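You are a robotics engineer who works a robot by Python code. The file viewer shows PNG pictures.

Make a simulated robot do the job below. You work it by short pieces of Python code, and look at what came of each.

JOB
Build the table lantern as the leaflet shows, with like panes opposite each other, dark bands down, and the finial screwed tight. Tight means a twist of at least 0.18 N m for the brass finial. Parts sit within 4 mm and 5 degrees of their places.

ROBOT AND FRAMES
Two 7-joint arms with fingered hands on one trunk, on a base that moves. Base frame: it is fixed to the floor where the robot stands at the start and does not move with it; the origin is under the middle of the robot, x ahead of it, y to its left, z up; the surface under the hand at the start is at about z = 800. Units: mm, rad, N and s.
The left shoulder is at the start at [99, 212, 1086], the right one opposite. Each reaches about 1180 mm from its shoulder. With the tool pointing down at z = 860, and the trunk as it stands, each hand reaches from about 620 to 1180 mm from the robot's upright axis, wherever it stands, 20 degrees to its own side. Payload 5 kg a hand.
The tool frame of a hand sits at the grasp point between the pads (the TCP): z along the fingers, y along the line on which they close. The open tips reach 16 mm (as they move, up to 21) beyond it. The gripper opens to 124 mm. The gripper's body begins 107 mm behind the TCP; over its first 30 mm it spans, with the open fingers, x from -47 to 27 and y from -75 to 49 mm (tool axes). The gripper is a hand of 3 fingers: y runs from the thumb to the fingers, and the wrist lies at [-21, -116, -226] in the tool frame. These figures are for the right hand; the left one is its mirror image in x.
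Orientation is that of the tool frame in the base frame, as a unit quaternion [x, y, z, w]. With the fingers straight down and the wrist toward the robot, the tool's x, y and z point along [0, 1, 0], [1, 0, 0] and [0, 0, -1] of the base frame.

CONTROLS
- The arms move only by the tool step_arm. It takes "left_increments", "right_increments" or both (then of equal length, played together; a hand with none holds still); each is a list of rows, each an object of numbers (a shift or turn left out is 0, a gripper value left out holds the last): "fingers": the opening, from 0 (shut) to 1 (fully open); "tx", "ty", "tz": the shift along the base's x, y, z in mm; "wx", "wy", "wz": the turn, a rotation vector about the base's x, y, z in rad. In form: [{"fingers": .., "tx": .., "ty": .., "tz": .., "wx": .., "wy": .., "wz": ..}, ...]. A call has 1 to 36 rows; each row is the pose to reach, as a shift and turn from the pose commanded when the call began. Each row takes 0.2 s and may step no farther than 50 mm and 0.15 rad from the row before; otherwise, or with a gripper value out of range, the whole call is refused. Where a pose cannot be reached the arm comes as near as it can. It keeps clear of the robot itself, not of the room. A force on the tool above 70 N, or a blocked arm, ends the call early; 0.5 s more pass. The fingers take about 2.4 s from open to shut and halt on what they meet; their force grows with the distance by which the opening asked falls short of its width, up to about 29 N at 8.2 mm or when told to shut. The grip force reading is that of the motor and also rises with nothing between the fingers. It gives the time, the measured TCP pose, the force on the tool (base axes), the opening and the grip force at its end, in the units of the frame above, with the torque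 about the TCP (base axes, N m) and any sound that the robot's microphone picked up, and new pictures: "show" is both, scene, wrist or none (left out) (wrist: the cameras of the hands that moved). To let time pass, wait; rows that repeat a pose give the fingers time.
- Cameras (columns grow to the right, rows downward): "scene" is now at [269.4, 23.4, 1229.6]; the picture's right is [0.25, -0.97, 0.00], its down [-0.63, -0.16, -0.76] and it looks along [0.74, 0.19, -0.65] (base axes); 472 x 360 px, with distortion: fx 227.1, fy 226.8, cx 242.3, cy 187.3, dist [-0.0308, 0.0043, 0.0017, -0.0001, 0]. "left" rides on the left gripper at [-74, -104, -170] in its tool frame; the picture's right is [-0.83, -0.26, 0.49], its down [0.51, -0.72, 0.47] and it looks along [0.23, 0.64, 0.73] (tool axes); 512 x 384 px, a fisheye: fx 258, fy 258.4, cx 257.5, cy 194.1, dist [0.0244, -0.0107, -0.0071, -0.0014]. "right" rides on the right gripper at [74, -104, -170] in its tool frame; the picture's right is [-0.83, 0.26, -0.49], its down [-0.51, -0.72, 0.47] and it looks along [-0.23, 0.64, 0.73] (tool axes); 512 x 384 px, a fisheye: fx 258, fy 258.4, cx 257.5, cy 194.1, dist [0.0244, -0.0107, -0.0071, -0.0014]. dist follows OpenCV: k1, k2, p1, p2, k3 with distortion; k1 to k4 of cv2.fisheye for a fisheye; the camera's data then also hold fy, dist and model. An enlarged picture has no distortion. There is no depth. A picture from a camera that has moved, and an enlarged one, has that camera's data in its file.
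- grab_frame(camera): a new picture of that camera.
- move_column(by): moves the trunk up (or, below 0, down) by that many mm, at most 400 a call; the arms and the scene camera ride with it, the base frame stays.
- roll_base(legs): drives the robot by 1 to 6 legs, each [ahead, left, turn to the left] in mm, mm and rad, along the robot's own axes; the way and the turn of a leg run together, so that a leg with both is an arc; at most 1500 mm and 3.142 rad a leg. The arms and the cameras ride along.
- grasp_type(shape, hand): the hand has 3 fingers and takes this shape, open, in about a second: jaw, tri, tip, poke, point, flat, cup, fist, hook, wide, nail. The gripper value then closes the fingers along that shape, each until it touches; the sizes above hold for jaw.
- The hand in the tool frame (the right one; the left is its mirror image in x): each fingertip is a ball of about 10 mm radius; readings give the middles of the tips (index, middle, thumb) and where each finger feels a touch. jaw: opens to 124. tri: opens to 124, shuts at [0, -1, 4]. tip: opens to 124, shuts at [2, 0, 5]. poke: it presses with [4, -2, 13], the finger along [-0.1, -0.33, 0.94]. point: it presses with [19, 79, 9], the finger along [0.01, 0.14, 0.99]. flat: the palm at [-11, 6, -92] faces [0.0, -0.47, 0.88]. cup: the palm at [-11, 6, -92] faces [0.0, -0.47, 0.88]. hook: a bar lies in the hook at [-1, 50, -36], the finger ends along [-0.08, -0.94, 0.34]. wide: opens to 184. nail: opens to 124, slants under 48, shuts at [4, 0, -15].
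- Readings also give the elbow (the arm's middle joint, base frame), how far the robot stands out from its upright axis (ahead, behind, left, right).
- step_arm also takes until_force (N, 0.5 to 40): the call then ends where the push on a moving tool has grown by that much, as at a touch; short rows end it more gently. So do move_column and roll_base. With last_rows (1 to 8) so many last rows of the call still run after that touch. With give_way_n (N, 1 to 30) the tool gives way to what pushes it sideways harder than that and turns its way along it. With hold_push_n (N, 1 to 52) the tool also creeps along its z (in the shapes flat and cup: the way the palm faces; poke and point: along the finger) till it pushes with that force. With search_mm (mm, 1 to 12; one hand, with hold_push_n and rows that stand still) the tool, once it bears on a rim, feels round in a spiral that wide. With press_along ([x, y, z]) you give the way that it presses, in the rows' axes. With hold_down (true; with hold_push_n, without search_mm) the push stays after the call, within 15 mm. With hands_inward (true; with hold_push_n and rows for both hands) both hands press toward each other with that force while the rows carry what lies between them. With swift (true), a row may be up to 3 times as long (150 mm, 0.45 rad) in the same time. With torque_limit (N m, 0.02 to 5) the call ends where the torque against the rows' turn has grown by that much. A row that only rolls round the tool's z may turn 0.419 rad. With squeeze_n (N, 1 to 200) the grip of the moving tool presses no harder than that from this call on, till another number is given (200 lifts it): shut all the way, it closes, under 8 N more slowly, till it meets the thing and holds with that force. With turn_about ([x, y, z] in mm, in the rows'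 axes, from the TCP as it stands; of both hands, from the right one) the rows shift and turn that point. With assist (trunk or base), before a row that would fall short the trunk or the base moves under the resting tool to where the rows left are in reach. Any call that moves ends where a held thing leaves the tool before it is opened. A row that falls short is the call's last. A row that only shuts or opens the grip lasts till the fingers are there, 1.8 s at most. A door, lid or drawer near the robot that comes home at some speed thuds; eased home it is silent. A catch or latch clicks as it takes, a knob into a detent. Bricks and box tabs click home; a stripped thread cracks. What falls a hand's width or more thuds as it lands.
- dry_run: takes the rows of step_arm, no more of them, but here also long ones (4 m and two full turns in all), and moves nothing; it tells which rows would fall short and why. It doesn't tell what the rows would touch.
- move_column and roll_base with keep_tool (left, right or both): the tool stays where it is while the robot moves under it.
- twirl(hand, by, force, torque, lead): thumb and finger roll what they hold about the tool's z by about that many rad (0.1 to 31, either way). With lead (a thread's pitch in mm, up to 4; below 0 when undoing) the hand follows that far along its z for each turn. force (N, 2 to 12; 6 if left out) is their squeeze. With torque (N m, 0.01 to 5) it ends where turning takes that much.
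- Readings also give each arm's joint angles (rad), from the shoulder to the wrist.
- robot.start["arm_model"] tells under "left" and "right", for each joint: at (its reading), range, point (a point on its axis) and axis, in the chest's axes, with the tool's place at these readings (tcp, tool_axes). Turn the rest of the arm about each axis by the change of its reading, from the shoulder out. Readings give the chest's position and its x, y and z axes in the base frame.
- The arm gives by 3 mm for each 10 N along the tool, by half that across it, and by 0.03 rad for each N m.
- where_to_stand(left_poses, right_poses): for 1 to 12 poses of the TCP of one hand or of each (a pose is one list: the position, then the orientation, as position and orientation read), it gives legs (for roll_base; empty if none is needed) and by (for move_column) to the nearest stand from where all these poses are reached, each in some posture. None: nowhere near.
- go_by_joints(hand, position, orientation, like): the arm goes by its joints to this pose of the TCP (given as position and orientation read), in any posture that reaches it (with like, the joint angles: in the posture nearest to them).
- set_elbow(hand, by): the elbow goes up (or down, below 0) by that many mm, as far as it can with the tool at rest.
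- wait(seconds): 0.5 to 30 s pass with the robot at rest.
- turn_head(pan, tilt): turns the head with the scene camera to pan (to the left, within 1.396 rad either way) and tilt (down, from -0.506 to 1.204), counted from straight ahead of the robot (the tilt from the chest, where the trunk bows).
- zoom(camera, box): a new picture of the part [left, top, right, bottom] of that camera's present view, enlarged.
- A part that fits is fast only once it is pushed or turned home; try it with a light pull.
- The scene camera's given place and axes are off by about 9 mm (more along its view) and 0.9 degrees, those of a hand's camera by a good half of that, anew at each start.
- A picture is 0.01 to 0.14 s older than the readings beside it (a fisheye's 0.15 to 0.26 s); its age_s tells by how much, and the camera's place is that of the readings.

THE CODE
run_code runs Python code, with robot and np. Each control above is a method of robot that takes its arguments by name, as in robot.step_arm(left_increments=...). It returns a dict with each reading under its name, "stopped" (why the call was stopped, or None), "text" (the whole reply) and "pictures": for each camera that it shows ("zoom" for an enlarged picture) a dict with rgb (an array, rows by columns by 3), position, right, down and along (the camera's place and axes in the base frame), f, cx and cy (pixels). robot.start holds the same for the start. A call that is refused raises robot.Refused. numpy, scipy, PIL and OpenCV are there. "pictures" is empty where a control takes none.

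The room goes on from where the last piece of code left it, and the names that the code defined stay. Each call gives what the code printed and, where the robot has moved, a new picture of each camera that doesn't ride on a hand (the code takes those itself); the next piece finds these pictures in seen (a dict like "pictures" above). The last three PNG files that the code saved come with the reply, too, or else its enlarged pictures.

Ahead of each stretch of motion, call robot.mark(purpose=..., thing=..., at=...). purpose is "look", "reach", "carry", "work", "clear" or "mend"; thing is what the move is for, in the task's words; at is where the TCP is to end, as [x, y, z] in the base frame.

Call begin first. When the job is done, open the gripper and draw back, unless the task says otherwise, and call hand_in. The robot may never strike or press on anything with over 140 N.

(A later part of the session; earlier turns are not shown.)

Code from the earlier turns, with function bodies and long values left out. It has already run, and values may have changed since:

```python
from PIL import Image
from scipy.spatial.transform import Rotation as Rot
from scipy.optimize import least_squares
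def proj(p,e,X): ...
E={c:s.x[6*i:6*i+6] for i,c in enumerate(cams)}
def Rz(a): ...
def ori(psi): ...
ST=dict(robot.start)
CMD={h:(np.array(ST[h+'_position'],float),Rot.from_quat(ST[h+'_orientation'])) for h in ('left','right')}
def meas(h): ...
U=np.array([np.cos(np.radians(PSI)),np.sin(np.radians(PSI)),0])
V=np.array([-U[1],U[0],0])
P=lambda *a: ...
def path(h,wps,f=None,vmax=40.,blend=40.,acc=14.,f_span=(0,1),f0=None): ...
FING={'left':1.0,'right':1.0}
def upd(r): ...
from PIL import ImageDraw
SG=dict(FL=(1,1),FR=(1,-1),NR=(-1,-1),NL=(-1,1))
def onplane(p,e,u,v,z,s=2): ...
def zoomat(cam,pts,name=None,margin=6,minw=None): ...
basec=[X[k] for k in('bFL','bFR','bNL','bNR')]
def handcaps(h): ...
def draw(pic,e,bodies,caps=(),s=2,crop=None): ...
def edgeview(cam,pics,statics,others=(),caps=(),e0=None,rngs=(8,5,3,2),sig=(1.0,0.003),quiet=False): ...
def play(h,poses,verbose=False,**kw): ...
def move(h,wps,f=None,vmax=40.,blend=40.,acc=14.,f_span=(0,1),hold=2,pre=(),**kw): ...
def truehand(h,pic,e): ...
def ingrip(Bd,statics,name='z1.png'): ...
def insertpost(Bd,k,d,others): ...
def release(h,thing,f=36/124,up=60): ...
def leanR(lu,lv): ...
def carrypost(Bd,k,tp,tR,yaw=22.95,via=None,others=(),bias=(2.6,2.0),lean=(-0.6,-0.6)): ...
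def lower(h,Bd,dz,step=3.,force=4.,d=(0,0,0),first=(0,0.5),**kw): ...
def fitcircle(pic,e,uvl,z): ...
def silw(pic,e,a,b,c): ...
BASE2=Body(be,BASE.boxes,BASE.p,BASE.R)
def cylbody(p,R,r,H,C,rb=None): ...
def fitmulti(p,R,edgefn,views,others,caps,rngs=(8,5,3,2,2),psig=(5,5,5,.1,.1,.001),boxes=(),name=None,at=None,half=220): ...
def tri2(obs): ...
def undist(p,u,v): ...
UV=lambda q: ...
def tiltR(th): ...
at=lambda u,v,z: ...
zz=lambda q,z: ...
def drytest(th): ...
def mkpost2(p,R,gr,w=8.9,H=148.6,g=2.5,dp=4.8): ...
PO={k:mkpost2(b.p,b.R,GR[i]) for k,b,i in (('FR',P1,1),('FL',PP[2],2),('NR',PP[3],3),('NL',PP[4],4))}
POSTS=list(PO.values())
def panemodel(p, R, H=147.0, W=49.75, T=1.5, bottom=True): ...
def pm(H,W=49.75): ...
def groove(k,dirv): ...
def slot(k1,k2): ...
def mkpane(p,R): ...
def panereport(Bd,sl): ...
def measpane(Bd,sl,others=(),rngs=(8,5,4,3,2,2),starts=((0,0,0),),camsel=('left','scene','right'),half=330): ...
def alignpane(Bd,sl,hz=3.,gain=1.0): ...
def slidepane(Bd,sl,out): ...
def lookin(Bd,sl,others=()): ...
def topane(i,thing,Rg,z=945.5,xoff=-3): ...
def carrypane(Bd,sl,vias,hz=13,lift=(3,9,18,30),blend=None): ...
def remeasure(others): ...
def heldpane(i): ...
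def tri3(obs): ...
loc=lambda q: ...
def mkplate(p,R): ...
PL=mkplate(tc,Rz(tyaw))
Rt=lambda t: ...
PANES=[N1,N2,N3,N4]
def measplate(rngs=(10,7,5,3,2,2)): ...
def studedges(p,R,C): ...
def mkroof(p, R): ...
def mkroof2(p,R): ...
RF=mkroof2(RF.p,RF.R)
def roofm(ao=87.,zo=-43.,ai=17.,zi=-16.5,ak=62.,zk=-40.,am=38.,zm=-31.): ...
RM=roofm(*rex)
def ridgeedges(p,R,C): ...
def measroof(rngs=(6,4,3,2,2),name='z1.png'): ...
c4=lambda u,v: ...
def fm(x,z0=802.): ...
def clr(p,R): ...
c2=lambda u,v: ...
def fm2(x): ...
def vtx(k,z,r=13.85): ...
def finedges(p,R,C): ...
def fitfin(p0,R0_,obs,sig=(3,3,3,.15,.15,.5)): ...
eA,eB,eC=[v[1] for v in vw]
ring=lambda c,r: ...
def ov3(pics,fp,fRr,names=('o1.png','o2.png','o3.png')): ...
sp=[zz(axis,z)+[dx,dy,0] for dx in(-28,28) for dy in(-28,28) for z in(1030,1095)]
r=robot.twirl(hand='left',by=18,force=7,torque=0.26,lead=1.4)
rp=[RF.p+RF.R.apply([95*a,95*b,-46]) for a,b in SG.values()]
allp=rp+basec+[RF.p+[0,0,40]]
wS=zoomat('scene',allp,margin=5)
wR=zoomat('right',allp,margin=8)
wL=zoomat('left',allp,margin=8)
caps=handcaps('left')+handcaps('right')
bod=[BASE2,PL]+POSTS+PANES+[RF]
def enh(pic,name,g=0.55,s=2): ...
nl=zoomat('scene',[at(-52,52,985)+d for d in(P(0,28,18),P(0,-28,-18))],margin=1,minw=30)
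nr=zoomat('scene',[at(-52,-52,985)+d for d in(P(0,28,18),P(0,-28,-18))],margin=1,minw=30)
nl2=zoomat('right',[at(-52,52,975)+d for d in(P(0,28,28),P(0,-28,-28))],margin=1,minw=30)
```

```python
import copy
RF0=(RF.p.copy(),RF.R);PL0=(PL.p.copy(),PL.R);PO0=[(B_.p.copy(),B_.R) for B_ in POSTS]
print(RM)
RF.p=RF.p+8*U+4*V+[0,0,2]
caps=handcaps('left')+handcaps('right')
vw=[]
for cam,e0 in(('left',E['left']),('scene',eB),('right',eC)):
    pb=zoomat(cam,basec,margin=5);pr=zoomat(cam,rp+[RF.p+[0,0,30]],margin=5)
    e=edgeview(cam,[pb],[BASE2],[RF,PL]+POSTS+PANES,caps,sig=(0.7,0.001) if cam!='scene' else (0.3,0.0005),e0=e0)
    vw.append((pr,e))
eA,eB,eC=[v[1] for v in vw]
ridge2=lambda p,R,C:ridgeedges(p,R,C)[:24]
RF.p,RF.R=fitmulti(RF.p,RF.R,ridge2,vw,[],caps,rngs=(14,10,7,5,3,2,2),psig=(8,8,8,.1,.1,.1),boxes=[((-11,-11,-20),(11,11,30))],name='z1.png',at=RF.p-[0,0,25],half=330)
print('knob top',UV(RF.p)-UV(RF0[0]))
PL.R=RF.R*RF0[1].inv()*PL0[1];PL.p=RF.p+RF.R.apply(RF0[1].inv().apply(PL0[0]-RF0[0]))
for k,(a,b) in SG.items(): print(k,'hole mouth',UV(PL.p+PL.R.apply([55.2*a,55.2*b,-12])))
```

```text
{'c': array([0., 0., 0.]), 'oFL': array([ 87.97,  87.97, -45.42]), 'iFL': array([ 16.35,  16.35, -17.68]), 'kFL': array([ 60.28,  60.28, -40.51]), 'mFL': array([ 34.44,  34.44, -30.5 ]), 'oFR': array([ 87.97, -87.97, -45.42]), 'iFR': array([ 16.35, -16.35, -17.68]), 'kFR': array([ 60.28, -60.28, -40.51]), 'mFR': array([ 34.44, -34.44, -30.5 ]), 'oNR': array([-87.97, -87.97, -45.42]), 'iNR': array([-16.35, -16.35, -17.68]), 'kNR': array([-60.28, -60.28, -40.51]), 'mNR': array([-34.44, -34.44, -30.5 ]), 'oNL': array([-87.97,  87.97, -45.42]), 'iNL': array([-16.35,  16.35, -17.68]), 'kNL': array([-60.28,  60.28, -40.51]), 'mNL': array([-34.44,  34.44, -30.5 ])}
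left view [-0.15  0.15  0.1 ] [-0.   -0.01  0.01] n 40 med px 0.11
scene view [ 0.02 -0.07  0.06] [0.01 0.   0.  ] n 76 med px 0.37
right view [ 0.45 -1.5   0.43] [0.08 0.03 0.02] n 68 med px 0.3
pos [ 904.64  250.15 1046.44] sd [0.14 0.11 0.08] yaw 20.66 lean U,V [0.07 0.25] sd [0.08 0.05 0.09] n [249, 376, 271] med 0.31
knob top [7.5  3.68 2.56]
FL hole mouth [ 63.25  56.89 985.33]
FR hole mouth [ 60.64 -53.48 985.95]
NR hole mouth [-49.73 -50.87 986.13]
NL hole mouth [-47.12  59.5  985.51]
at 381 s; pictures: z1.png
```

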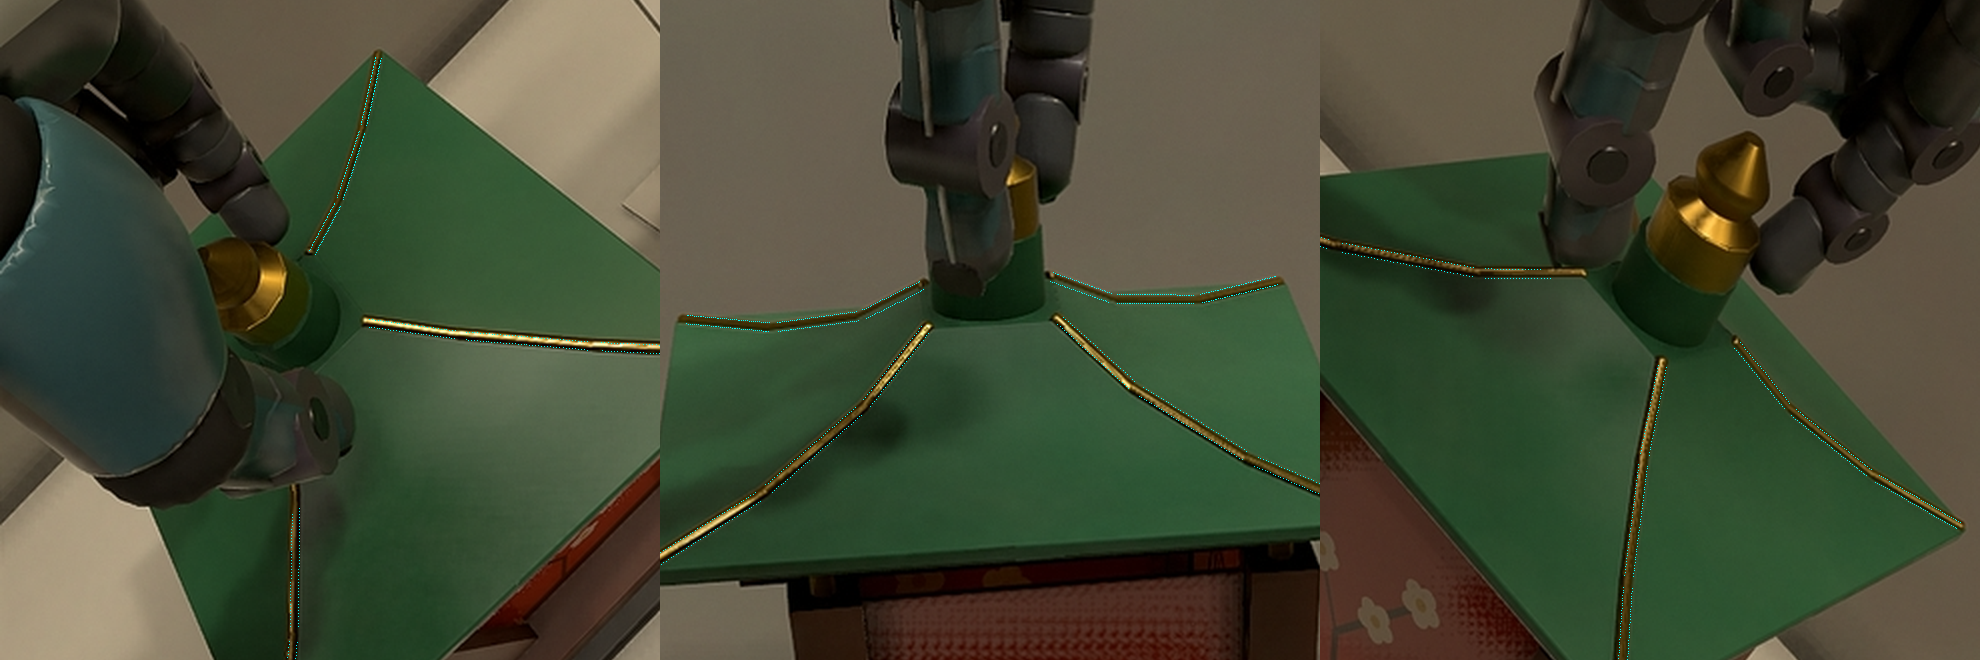

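```python
import os
print(sorted(f for f in os.listdir('.') if f.endswith('.png')))
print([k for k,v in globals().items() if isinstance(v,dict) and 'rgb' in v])
print('PL edges');
for a,b in PL.edges: print(np.round(a,1),np.round(b,1))
print('post edges');
for a,b in POSTS[0].edges: print(np.round(a,1),np.round(b,1))
print(type(PO), PO.keys() if isinstance(PO,dict) else '')
```

```text
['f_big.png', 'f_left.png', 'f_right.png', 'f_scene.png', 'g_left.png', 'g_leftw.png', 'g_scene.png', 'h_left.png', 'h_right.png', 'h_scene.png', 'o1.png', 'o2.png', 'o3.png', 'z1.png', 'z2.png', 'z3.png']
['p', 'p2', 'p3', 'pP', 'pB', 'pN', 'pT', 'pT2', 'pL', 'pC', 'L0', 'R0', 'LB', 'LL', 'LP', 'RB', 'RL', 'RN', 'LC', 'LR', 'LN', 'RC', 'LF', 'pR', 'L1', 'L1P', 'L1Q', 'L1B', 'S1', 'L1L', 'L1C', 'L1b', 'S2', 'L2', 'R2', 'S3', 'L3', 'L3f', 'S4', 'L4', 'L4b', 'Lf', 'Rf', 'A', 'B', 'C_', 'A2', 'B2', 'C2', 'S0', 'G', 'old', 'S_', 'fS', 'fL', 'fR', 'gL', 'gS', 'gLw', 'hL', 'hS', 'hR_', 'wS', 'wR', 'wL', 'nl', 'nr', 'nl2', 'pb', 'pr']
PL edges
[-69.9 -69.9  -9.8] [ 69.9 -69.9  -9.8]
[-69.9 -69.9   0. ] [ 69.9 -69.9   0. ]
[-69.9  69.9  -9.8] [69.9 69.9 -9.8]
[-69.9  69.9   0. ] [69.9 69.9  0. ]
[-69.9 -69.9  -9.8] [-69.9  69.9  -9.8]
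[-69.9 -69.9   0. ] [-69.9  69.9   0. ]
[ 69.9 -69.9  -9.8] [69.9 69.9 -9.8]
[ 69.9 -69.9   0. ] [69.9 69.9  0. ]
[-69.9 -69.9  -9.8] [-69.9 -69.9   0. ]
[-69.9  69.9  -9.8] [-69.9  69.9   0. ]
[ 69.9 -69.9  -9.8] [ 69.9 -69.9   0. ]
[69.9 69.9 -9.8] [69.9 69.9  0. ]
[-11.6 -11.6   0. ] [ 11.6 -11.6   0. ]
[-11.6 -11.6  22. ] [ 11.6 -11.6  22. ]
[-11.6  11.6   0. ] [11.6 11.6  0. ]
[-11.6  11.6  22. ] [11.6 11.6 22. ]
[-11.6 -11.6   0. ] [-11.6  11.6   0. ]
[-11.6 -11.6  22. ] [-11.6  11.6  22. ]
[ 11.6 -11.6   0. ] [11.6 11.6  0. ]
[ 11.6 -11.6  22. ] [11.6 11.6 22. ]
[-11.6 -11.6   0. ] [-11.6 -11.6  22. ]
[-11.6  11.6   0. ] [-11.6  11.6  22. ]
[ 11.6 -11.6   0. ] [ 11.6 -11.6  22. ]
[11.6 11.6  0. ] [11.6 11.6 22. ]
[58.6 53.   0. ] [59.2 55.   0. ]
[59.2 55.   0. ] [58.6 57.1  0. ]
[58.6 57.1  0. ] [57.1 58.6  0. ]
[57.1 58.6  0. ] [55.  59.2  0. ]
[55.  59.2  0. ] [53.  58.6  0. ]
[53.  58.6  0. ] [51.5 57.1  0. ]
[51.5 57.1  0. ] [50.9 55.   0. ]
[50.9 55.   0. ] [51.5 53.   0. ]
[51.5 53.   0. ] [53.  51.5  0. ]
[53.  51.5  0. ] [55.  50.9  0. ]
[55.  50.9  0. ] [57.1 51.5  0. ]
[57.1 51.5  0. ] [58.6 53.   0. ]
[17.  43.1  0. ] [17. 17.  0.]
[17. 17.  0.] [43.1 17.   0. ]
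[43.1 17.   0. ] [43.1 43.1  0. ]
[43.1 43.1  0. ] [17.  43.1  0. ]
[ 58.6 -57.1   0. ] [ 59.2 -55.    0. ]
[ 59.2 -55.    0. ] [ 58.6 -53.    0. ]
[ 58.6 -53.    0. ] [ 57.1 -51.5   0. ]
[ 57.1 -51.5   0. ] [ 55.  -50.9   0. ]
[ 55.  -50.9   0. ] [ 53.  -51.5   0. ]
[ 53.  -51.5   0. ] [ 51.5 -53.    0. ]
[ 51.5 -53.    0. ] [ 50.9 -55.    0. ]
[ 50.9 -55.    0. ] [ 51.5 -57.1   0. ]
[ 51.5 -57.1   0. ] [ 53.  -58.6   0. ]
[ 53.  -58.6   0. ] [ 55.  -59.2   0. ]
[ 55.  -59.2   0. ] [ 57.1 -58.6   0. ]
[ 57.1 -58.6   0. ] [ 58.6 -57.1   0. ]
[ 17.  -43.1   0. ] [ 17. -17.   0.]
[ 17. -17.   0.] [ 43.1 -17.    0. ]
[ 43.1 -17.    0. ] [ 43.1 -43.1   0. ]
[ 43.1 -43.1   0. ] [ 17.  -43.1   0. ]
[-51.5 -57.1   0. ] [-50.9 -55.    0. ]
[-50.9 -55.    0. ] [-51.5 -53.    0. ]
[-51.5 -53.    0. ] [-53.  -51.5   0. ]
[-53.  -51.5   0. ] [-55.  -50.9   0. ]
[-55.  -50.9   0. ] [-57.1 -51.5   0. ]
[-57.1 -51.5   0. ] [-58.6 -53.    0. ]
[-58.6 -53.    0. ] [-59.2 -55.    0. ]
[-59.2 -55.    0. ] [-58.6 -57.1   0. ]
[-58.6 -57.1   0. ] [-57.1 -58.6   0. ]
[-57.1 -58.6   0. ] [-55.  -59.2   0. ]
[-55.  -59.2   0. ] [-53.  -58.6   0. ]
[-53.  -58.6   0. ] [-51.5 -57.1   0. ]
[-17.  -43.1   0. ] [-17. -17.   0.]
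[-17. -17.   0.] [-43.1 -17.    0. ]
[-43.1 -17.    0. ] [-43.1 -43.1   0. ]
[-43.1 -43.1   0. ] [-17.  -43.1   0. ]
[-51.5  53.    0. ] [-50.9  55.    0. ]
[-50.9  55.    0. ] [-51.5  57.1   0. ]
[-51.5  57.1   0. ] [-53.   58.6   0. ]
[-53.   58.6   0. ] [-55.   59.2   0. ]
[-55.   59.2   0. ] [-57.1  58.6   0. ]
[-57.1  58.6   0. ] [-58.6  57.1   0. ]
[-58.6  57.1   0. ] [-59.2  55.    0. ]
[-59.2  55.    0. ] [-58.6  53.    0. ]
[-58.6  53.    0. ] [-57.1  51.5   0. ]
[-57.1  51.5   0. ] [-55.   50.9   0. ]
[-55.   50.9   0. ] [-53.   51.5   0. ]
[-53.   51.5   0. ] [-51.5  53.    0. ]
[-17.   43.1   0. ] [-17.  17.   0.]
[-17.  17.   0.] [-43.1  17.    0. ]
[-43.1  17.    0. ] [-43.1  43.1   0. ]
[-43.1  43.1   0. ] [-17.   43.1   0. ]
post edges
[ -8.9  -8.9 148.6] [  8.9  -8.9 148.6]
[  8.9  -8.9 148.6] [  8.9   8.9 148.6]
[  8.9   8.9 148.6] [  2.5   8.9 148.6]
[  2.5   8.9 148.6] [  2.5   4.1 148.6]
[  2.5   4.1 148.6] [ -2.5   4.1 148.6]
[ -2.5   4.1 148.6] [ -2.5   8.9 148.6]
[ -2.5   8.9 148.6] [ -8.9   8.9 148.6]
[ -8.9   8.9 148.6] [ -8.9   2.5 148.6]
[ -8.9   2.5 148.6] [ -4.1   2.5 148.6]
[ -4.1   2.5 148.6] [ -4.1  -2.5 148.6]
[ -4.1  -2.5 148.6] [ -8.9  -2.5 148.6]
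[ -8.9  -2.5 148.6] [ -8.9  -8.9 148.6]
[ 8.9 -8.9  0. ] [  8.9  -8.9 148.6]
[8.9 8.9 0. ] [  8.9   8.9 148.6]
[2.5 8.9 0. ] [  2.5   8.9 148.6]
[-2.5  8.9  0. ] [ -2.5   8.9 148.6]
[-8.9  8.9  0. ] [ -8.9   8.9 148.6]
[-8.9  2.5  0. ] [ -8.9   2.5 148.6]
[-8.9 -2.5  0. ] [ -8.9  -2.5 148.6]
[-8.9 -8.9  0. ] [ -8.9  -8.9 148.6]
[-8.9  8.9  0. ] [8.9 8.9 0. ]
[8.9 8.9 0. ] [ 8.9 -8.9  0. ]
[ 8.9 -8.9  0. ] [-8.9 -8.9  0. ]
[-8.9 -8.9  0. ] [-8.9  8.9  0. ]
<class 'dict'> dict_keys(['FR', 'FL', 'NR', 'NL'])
at 381 s; pictures: none, as the robot has not moved
```

```python
print('NL top corners',[UV(np.array(tri3([(nl,eB,a),(nl2,eC,b)])[0] if isinstance(tri3([(nl,eB,a),(nl2,eC,b)]),tuple) else tri3([(nl,eB,a),(nl2,eC,b)]))) for a,b in(((358,470),(310,443)),((549,457),(432,574)))])
print('NL on plane',[UV(onplane(nl,eB,*a,983.1)) for a in((358,470),(549,457),(443,422))],[UV(onplane(nl2,eC,*a,983.1)) for a in((310,443),(432,574))])
print('NR on plane',[UV(onplane(nr,eB,*a,983.1)) for a in((495,466),(687,458),(581,424))])
print('plate corner',[UV(onplane(nl,eB,223,405,z)) for z in(983.1,985.3,987.9,991)], 'expected',UV(PL.p+PL.R.apply([-69.9,69.9,-9.8])))
ims=[]
for k in ['pT','pT2','A','B','C_','A2','B2','C2','S0','G','old','S_']:
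    im=enh(globals()[k],None,0.7,1).resize((480,int(480*globals()[k]['rgb'].shape[0]/globals()[k]['rgb'].shape[1])));ImageDraw.Draw(im).text((5,5),k,fill=(255,255,0));ims.append(im)
M=Image.new('RGB',(1920,1440))
for i,im in enumerate(ims): M.paste(im,(480*(i%4),480*(i//4)))
M.save('z2.png')
```

```text
NL top corners [array([-74.  ,  63.42, 985.31]), array([-73.65,  46.  , 985.  ])]
NL on plane [array([-69.59,  63.4 , 983.1 ]), array([-70.33,  45.73, 983.1 ]), array([-60.57,  55.22, 983.1 ])] [array([-71.58,  65.6 , 983.1 ]), array([-71.31,  48.02, 983.1 ])]
NR on plane [array([-69.44, -50.83, 983.1 ]), array([-71.33, -68.91, 983.1 ]), array([-61.64, -60.44, 983.1 ])]
plate corner [array([-52.52,  75.7 , 983.1 ]), array([-57.65,  75.43, 985.3 ]), array([-63.72,  75.12, 987.9 ]), array([-70.95,  74.74, 991.  ])] expected [-61.46  74.56 987.65]
at 381 s; pictures: z2.png
```

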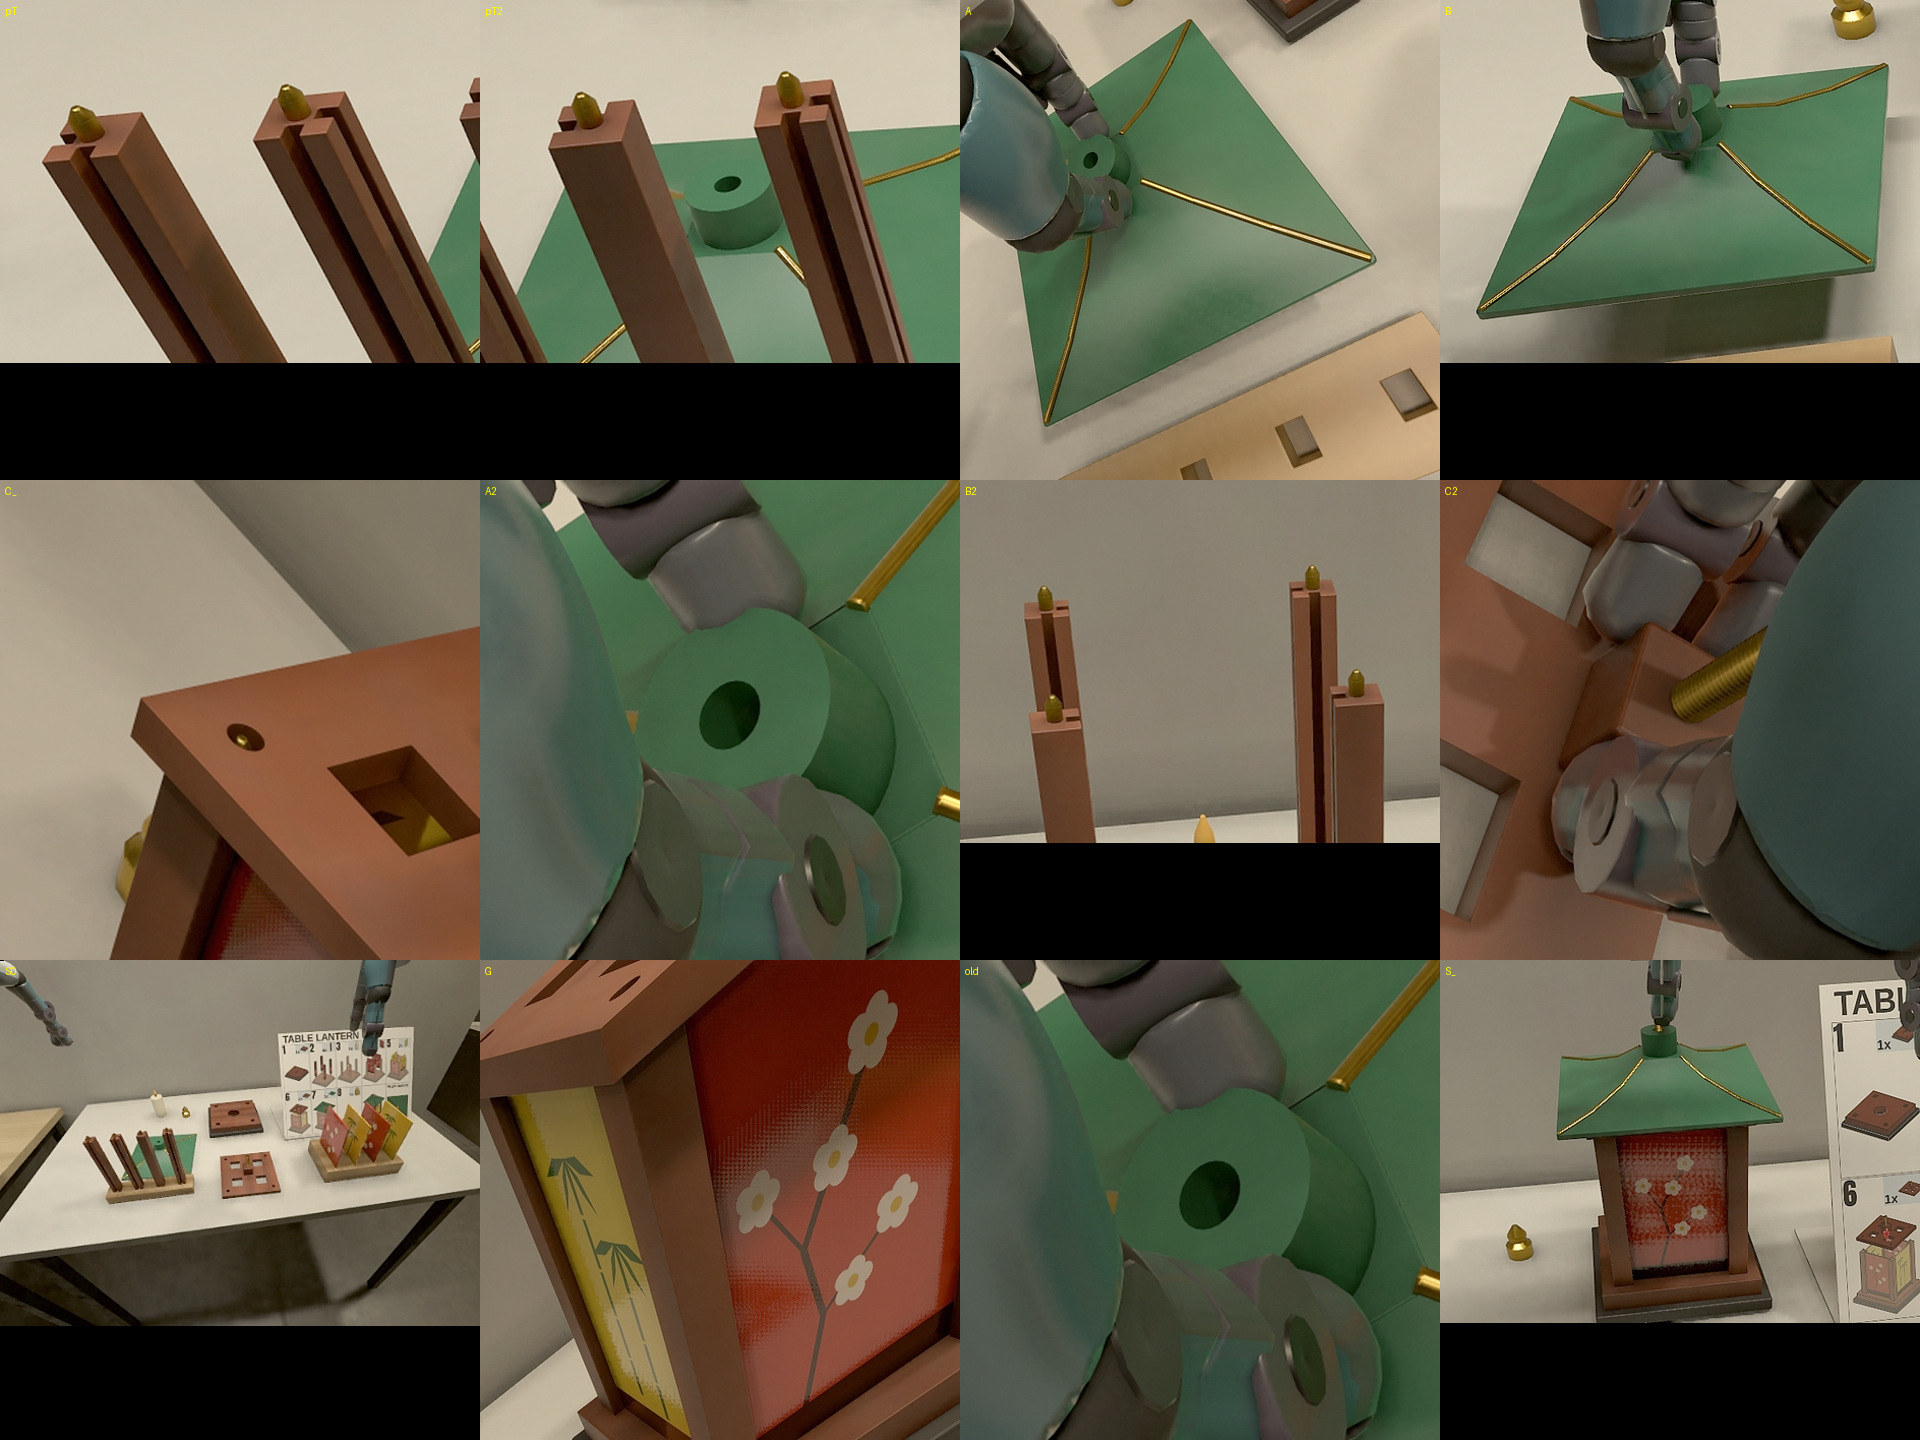

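```python
rs_=zoomat('right',[at(u,-55,z) for u in(-70,70) for z in(830,960)],margin=2);enh(rs_,'o1.png',0.6)
ns_=zoomat('scene',[at(-60,v,z) for v in(-75,75) for z in(825,990)],margin=1);enh(ns_,'o2.png',0.6)
rn_=zoomat('right',[at(-60,v,z) for v in(-70,70) for z in(830,985)],margin=2);enh(rn_,'o3.png',0.6)
```

```text
at 381 s; pictures: o1.png, o2.png, o3.png
```

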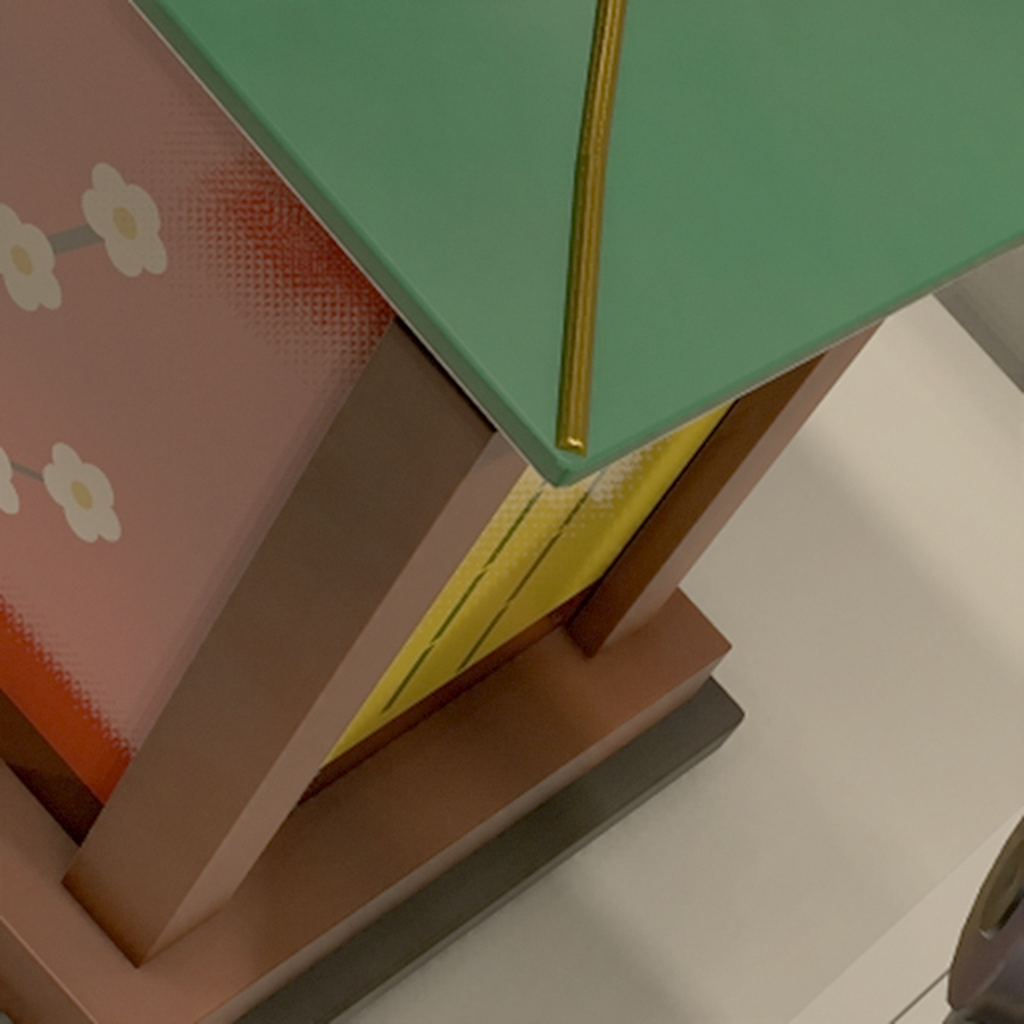

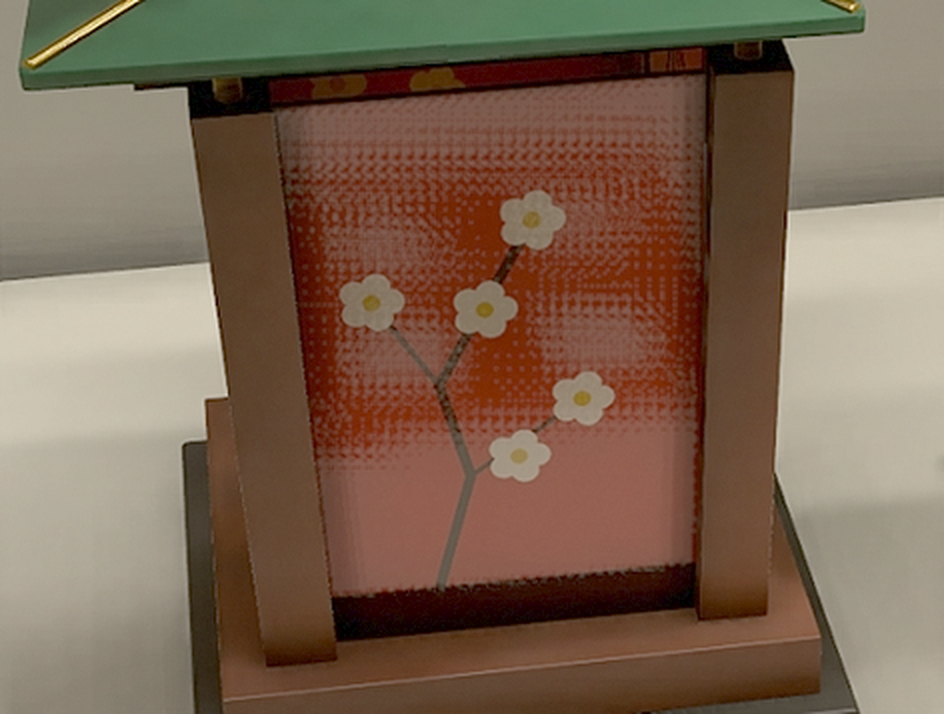

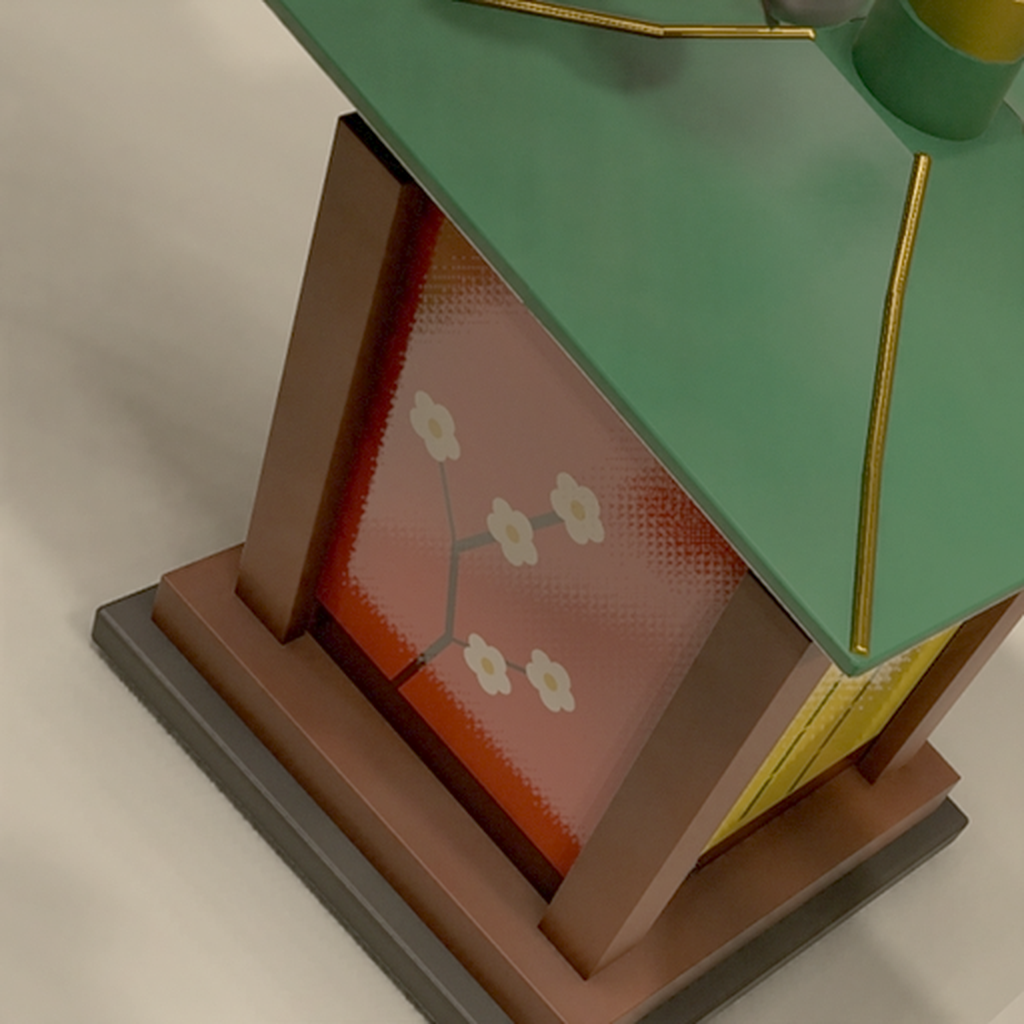

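```python
def linefit(foot,obs,psig=(0.5,0.5,1.5,.1,.1,.03)):
    """obs: (pic,e,(du,dv),[pixels]) on the upright edge at du,dv; or (pic,e,(du,dv,z),pixel) for a corner"""
    Rb=Rz(22.9)
    def res(x):
        R=Rot.from_rotvec(x[3:])*Rb;p=foot+x[:3];out=list(x/np.array(psig))
        for pic,e,q,uv in obs:
            if len(q)==3: out+=list((proj(pic,e,(p+R.apply(q))[None])[0]-c2(*uv))/1.0)
            else:
                a,b=proj(pic,e,p+R.apply([[q[0],q[1],0],[q[0],q[1],150]]));n=np.array([a[1]-b[1],b[0]-a[0]]);n/=np.linalg.norm(n)
                out+=[(np.array(c2(*w))-a)@n/0.7 for w in uv]
        return np.array(out)
    s=least_squares(res,np.zeros(6),x_scale=psig);R=Rot.from_rotvec(s.x[3:])*Rb;p=foot+s.x[:3]
    J=s.jac;sd=np.sqrt(np.diag(np.linalg.inv(J.T@J)))
    print('foot',UV(p),'top',UV(p+R.apply([0,0,150.5])),'sd mm',150*sd[3:5],'max',np.abs(s.fun[6:]).max().round(1));return p,R
w=8.9
print('FR');linefit(PO['FR'].p,[(rs_,eC,(-w,-w,0),(590,657)),(rs_,eC,(-w,-w),[(826,352),(708,505)]),(rs_,eC,(w,-w),[(885,317),(680,586)]),(rs_,eC,(-w,-2.5),[(738,400),(600,578)])])
print('NR');linefit(PO['NR'].p,[(rs_,eC,(-w,-w,0),(137,966)),(rs_,eC,(-w,w,0),(63,883)),(rs_,eC,(-w,-w,150.5),(495,432)),(rs_,eC,(-w,w,150.5),(395,320)),(ns_,eB,(-w,-w,0),(768,614)),(ns_,eB,(-w,w,0),(699,620)),(nr,eB,(-w,-w,150.5),(687,458)),(nr,eB,(-w,w,150.5),(495,466))])
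print('NL');linefit(PO['NL'].p,[(rn_,eC,(-w,w,0),(235,592)),(rn_,eC,(-w,-w,0),(284,643)),(nl2,eC,(-w,w,150.5),(310,443)),(nl2,eC,(-w,-w,150.5),(432,574)),(ns_,eB,(-w,w,0),(266,666)),(ns_,eB,(-w,-w,0),(336,660)),(nl,eB,(-w,w,150.5),(358,470)),(nl,eB,(-w,-w,150.5),(549,457))])
print(UV(meas('left')[0]),meas('left')[1].inv().apply(RF.p-meas('left')[0]))
```

```text
FR
foot [ 55.07 -54.29 836.1 ] top [ 66.74 -51.34 986.12] sd mm [7.01 9.21] max 2.9
NR
foot [-54.89 -55.15 835.78] top [-66.03 -59.17 985.81] sd mm [0.22 0.28] max 1.9
NL
foot [-55.05  55.38 835.64] top [-65.06  54.69 985.8 ] sd mm [0.28 0.29] max 3.1
[  -5.99   -0.29 1061.3 ] [ 8.89 11.01 14.93]
at 381 s; pictures: none, as the robot has not moved
```

```python
cp,cR=CMD['left']=meas('left')
psiK=3.0;RK=ori(psiK)
robot.mark(purpose='mend',thing='roof and top plate',at=zz(RF.p,1043).tolist())
a1=cp+cR.apply([4,7,0])+[0,0,4]
a2=zz(RF.p,1110)
FING['left']=42/124
r=move('left',[(a1,cR),(zz(a2,1085),RK),(a2,RK)],f=56/124,vmax=20,blend=[4,10],acc=7,hold=0,f_span=(0,0.5))
r=robot.grasp_type(shape='tri',hand='left');upd(r);FING['left']=1.0;print(r['text'])
kL=zoomat('left',rp+[RF.p+[0,0,70]],'o1.png',margin=8);kR=zoomat('right',rp+[RF.p+[0,0,110]],'o2.png',margin=8)
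```

```text
left t 382.6 pos [ 904.   251.8 1109.1] err [-0.64  1.65 -0.9 ] roterr(deg) [ 0.09 -0.24 -0.08] F [0.5, 0.2, 0.5] T [0.0, -0.01, 0.01] open 53.5 gf 0.0 stopped None
t: 383.5
left_position: [905.1, 252.3, 1108.2]
left_orientation: [0.689, 0.725, 0.002, 0.001]
left_ft_force: [-0.2, -0.2, 0.7]
left_ft_torque: [0.03, 0.02, 0.02]
left_opening: 114.0
left_grasp_force: 0.0
left_shape: tri
left_fingertips: [[-10.8, 70.7, 4.0], [13.6, 62.2, 6.1], [-0.8, -71.6, 2.0]]
left_joint angles: [2.142, 0.672, -0.923, 1.464, 0.995, -1.669, 0.625]
left_elbow: [492.6, 487.5, 1086.7]
right_position: [785.6, -5.3, 1081.1]
right_orientation: [0.384, 0.923, 0.0, -0.001]
right_ft_force: [1.0, -0.1, 1.9]
right_ft_torque: [0.0, -0.02, 0.01]
right_opening: 46.5
right_grasp_force: 0.0
right_shape: jaw
right_fingertips: [[8.6, 31.9, 4.0], [-14.9, 32.4, 4.7], [-0.4, -32.9, 3.0]]
right_joint angles: [2.517, 0.635, -1.545, 1.686, 1.658, -1.134, 0.323]
right_elbow: [483.5, -468.5, 1219.0]
trunk travel left (down, up): [-276.0, 288.0]
robot x, y, heading: [-1.0, 0.1, 0.0]
stands out: [997.0, 297.0, 584.0, 546.0]
chest position: [82.0, 0.1, 1100.5]
chest axes: [[0.8087, 0.0, -0.5882], [0.0, 1.0, 0.0], [0.5882, 0.0, 0.8087]]
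head pan, tilt: [0.25, 0.705]
at 385 s; pictures: scene, o1.png, o2.png
```

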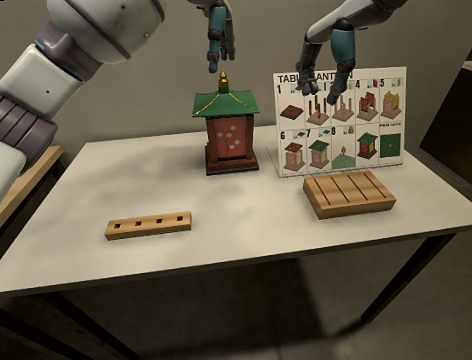

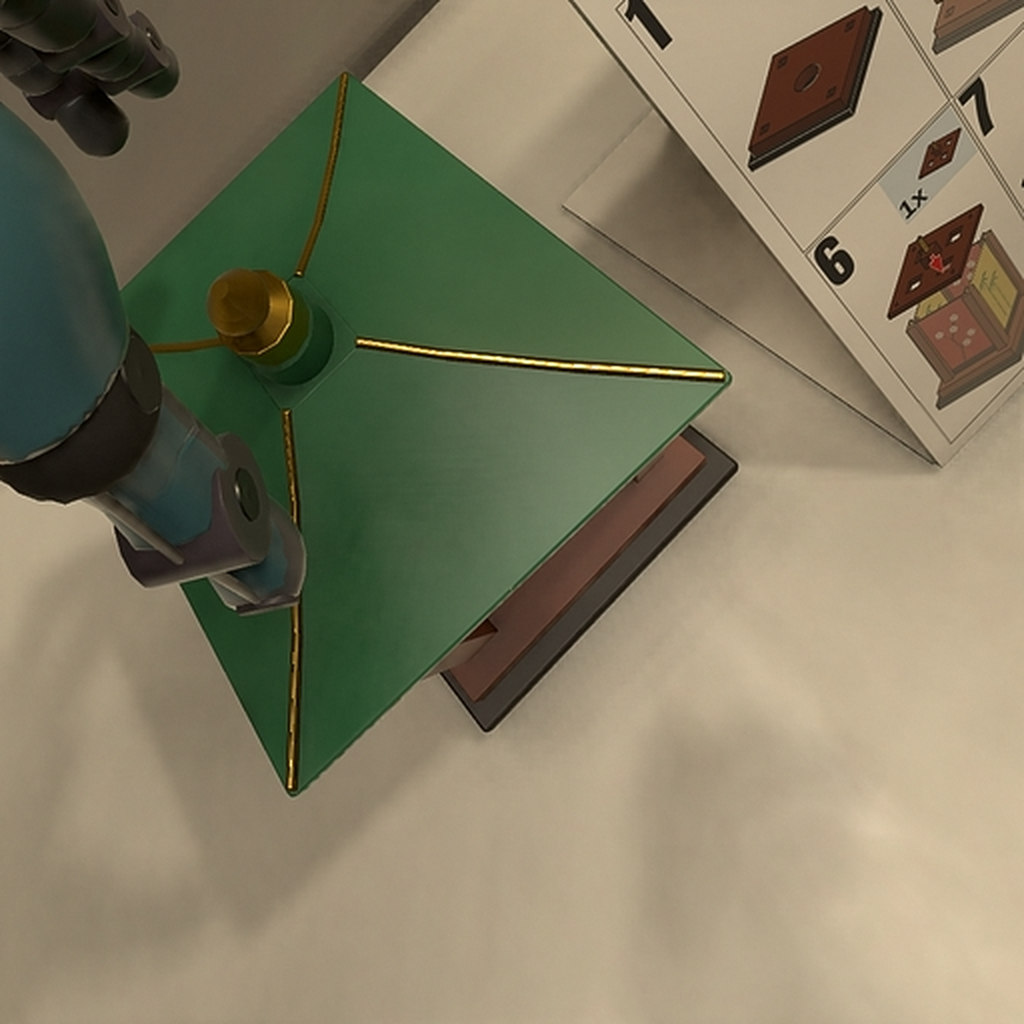

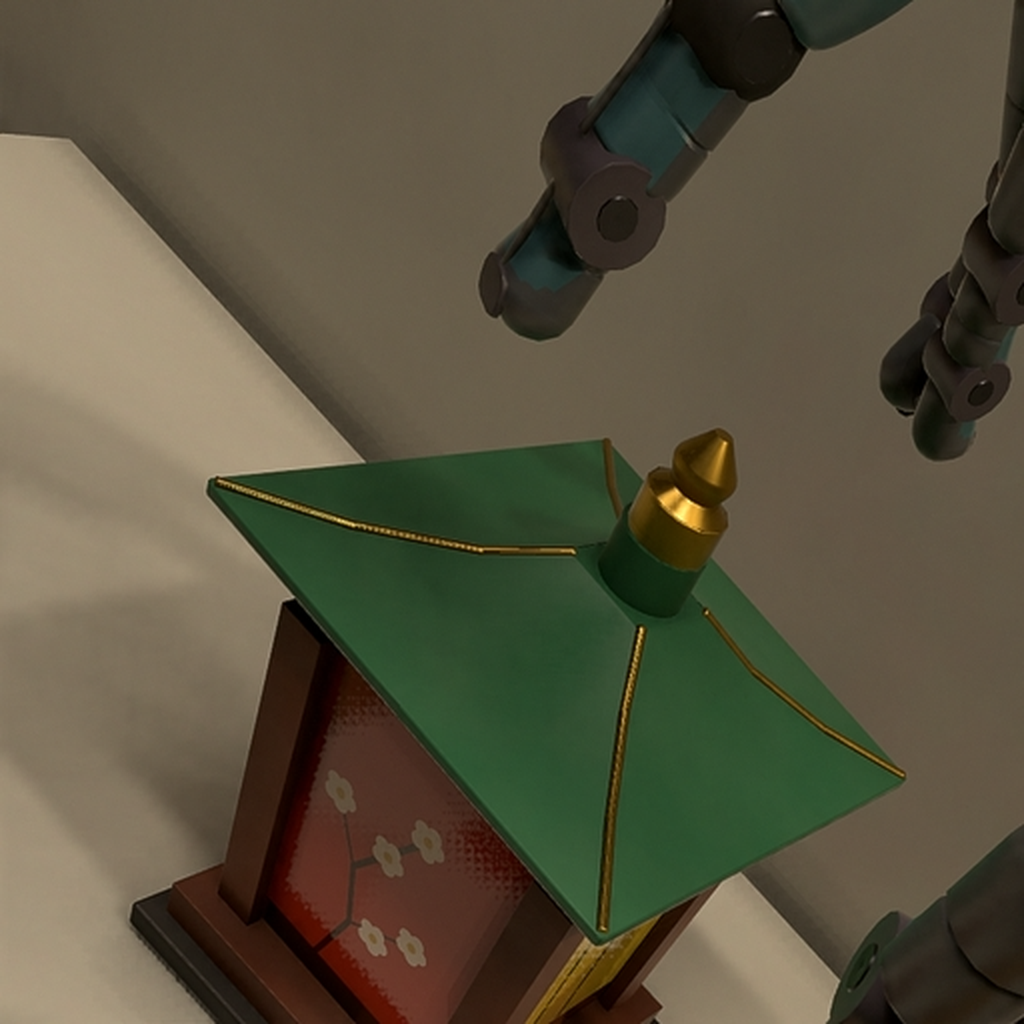

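```python
psiK=20.7;RK=ori(psiK)
tg=RF.p-RK.apply([2.0,1.0,0])+P(0.5,-0.3,0)
ps=path('left',[(zz(tg,1100),RK),(zz(tg,1052),RK)],f=48/124,vmax=14,blend=8,acc=7,f_span=(0,0.9));print(len(ps))
r=play('left',ps+[ps[-1]]*3)
def look(names=('o1.png','o2.png','o3.png'),z0=1015,z1=1095,c=None):
    c=RF.p if c is None else c
    sp=[zz(c,z)+[dx,dy,0] for dx in(-30,30) for dy in(-30,30) for z in(z0,z1)]
    return [zoomat(cam,sp,n,margin=m,minw=40) for cam,n,m in zip(('left','scene','right'),names,(6,3,3))]
def roofnow(rngs=(7,5,3,2,2),name=None,quiet=False):
    global eA,eB,eC
    caps=handcaps('left')+handcaps('right');vw=[]
    rp=[RF.p+RF.R.apply([95*a,95*b,-46]) for a,b in SG.values()]
    for cam,e0 in(('left',E['left']),('scene',eB),('right',eC)):
        pb=zoomat(cam,basec,margin=5);pr=zoomat(cam,rp+[RF.p+[0,0,30]],margin=5)
        e=edgeview(cam,[pb],[BASE2],[RF,PL]+POSTS+PANES,caps,sig=(0.7,0.001) if cam!='scene' else (0.3,0.0005),e0=e0,quiet=quiet)
        vw.append((pr,e))
    eA,eB,eC=[v[1] for v in vw]
    RF.p,RF.R=fitmulti(RF.p,RF.R,ridge2,vw,[],caps,rngs=rngs,psig=(8,8,8,.1,.1,.1),boxes=[((-11,-11,-20),(11,11,30))],name=name,at=RF.p-[0,0,25],half=330)
    PL.R=RF.R*RF0[1].inv()*PL0[1];PL.p=RF.p+RF.R.apply(RF0[1].inv().apply(PL0[0]-RF0[0]))
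    print('knob top off its seat U,V,z',UV(RF.p)-UV(RF0[0]))
    hp,hR=truehand('left',vw[0][0],eA);print('knob top in true hand',hR.inv().apply(RF.p-hp),'in measured hand',meas('left')[1].inv().apply(RF.p-meas('left')[0]))
    return vw
vw=roofnow();print(ST['left_fingertips'])
kk=look()
```

```text
12
left t 390.0 pos [ 904.8  248.9 1049.7] err [-0.11  1.28 -2.3 ] roterr(deg) [ 0.38 -0.26  0.08] F [0.2, -0.1, 1.0] T [0.0, 0.01, 0.0] open 67.6 gf 0.0 stopped None
left view [-0.03 -0.18  0.18] [ 0.01 -0.01 -0.01] n 33 med px 0.19
scene view [ 0.06 -0.06  0.05] [0.01 0.01 0.  ] n 76 med px 0.29
right view [ 0.27 -1.2   0.31] [ 0.07  0.02 -0.  ] n 68 med px 0.5
pos [ 905.25  250.18 1046.29] sd [0.14 0.12 0.08] yaw 20.54 lean U,V [0.12 0.24] sd [0.08 0.05 0.09] n [241, 376, 272] med 0.46
knob top off its seat U,V,z [8.08 3.47 2.41]
knob top in true hand [1.56 0.77 4.5 ] in measured hand [1.02 0.85 3.42]
[[-12.0, 63.4, 5.1], [12.9, 33.4, 5.2], [-0.1, -35.9, 3.1]]
at 391 s; pictures: scene, o1.png, o2.png, o3.png
```

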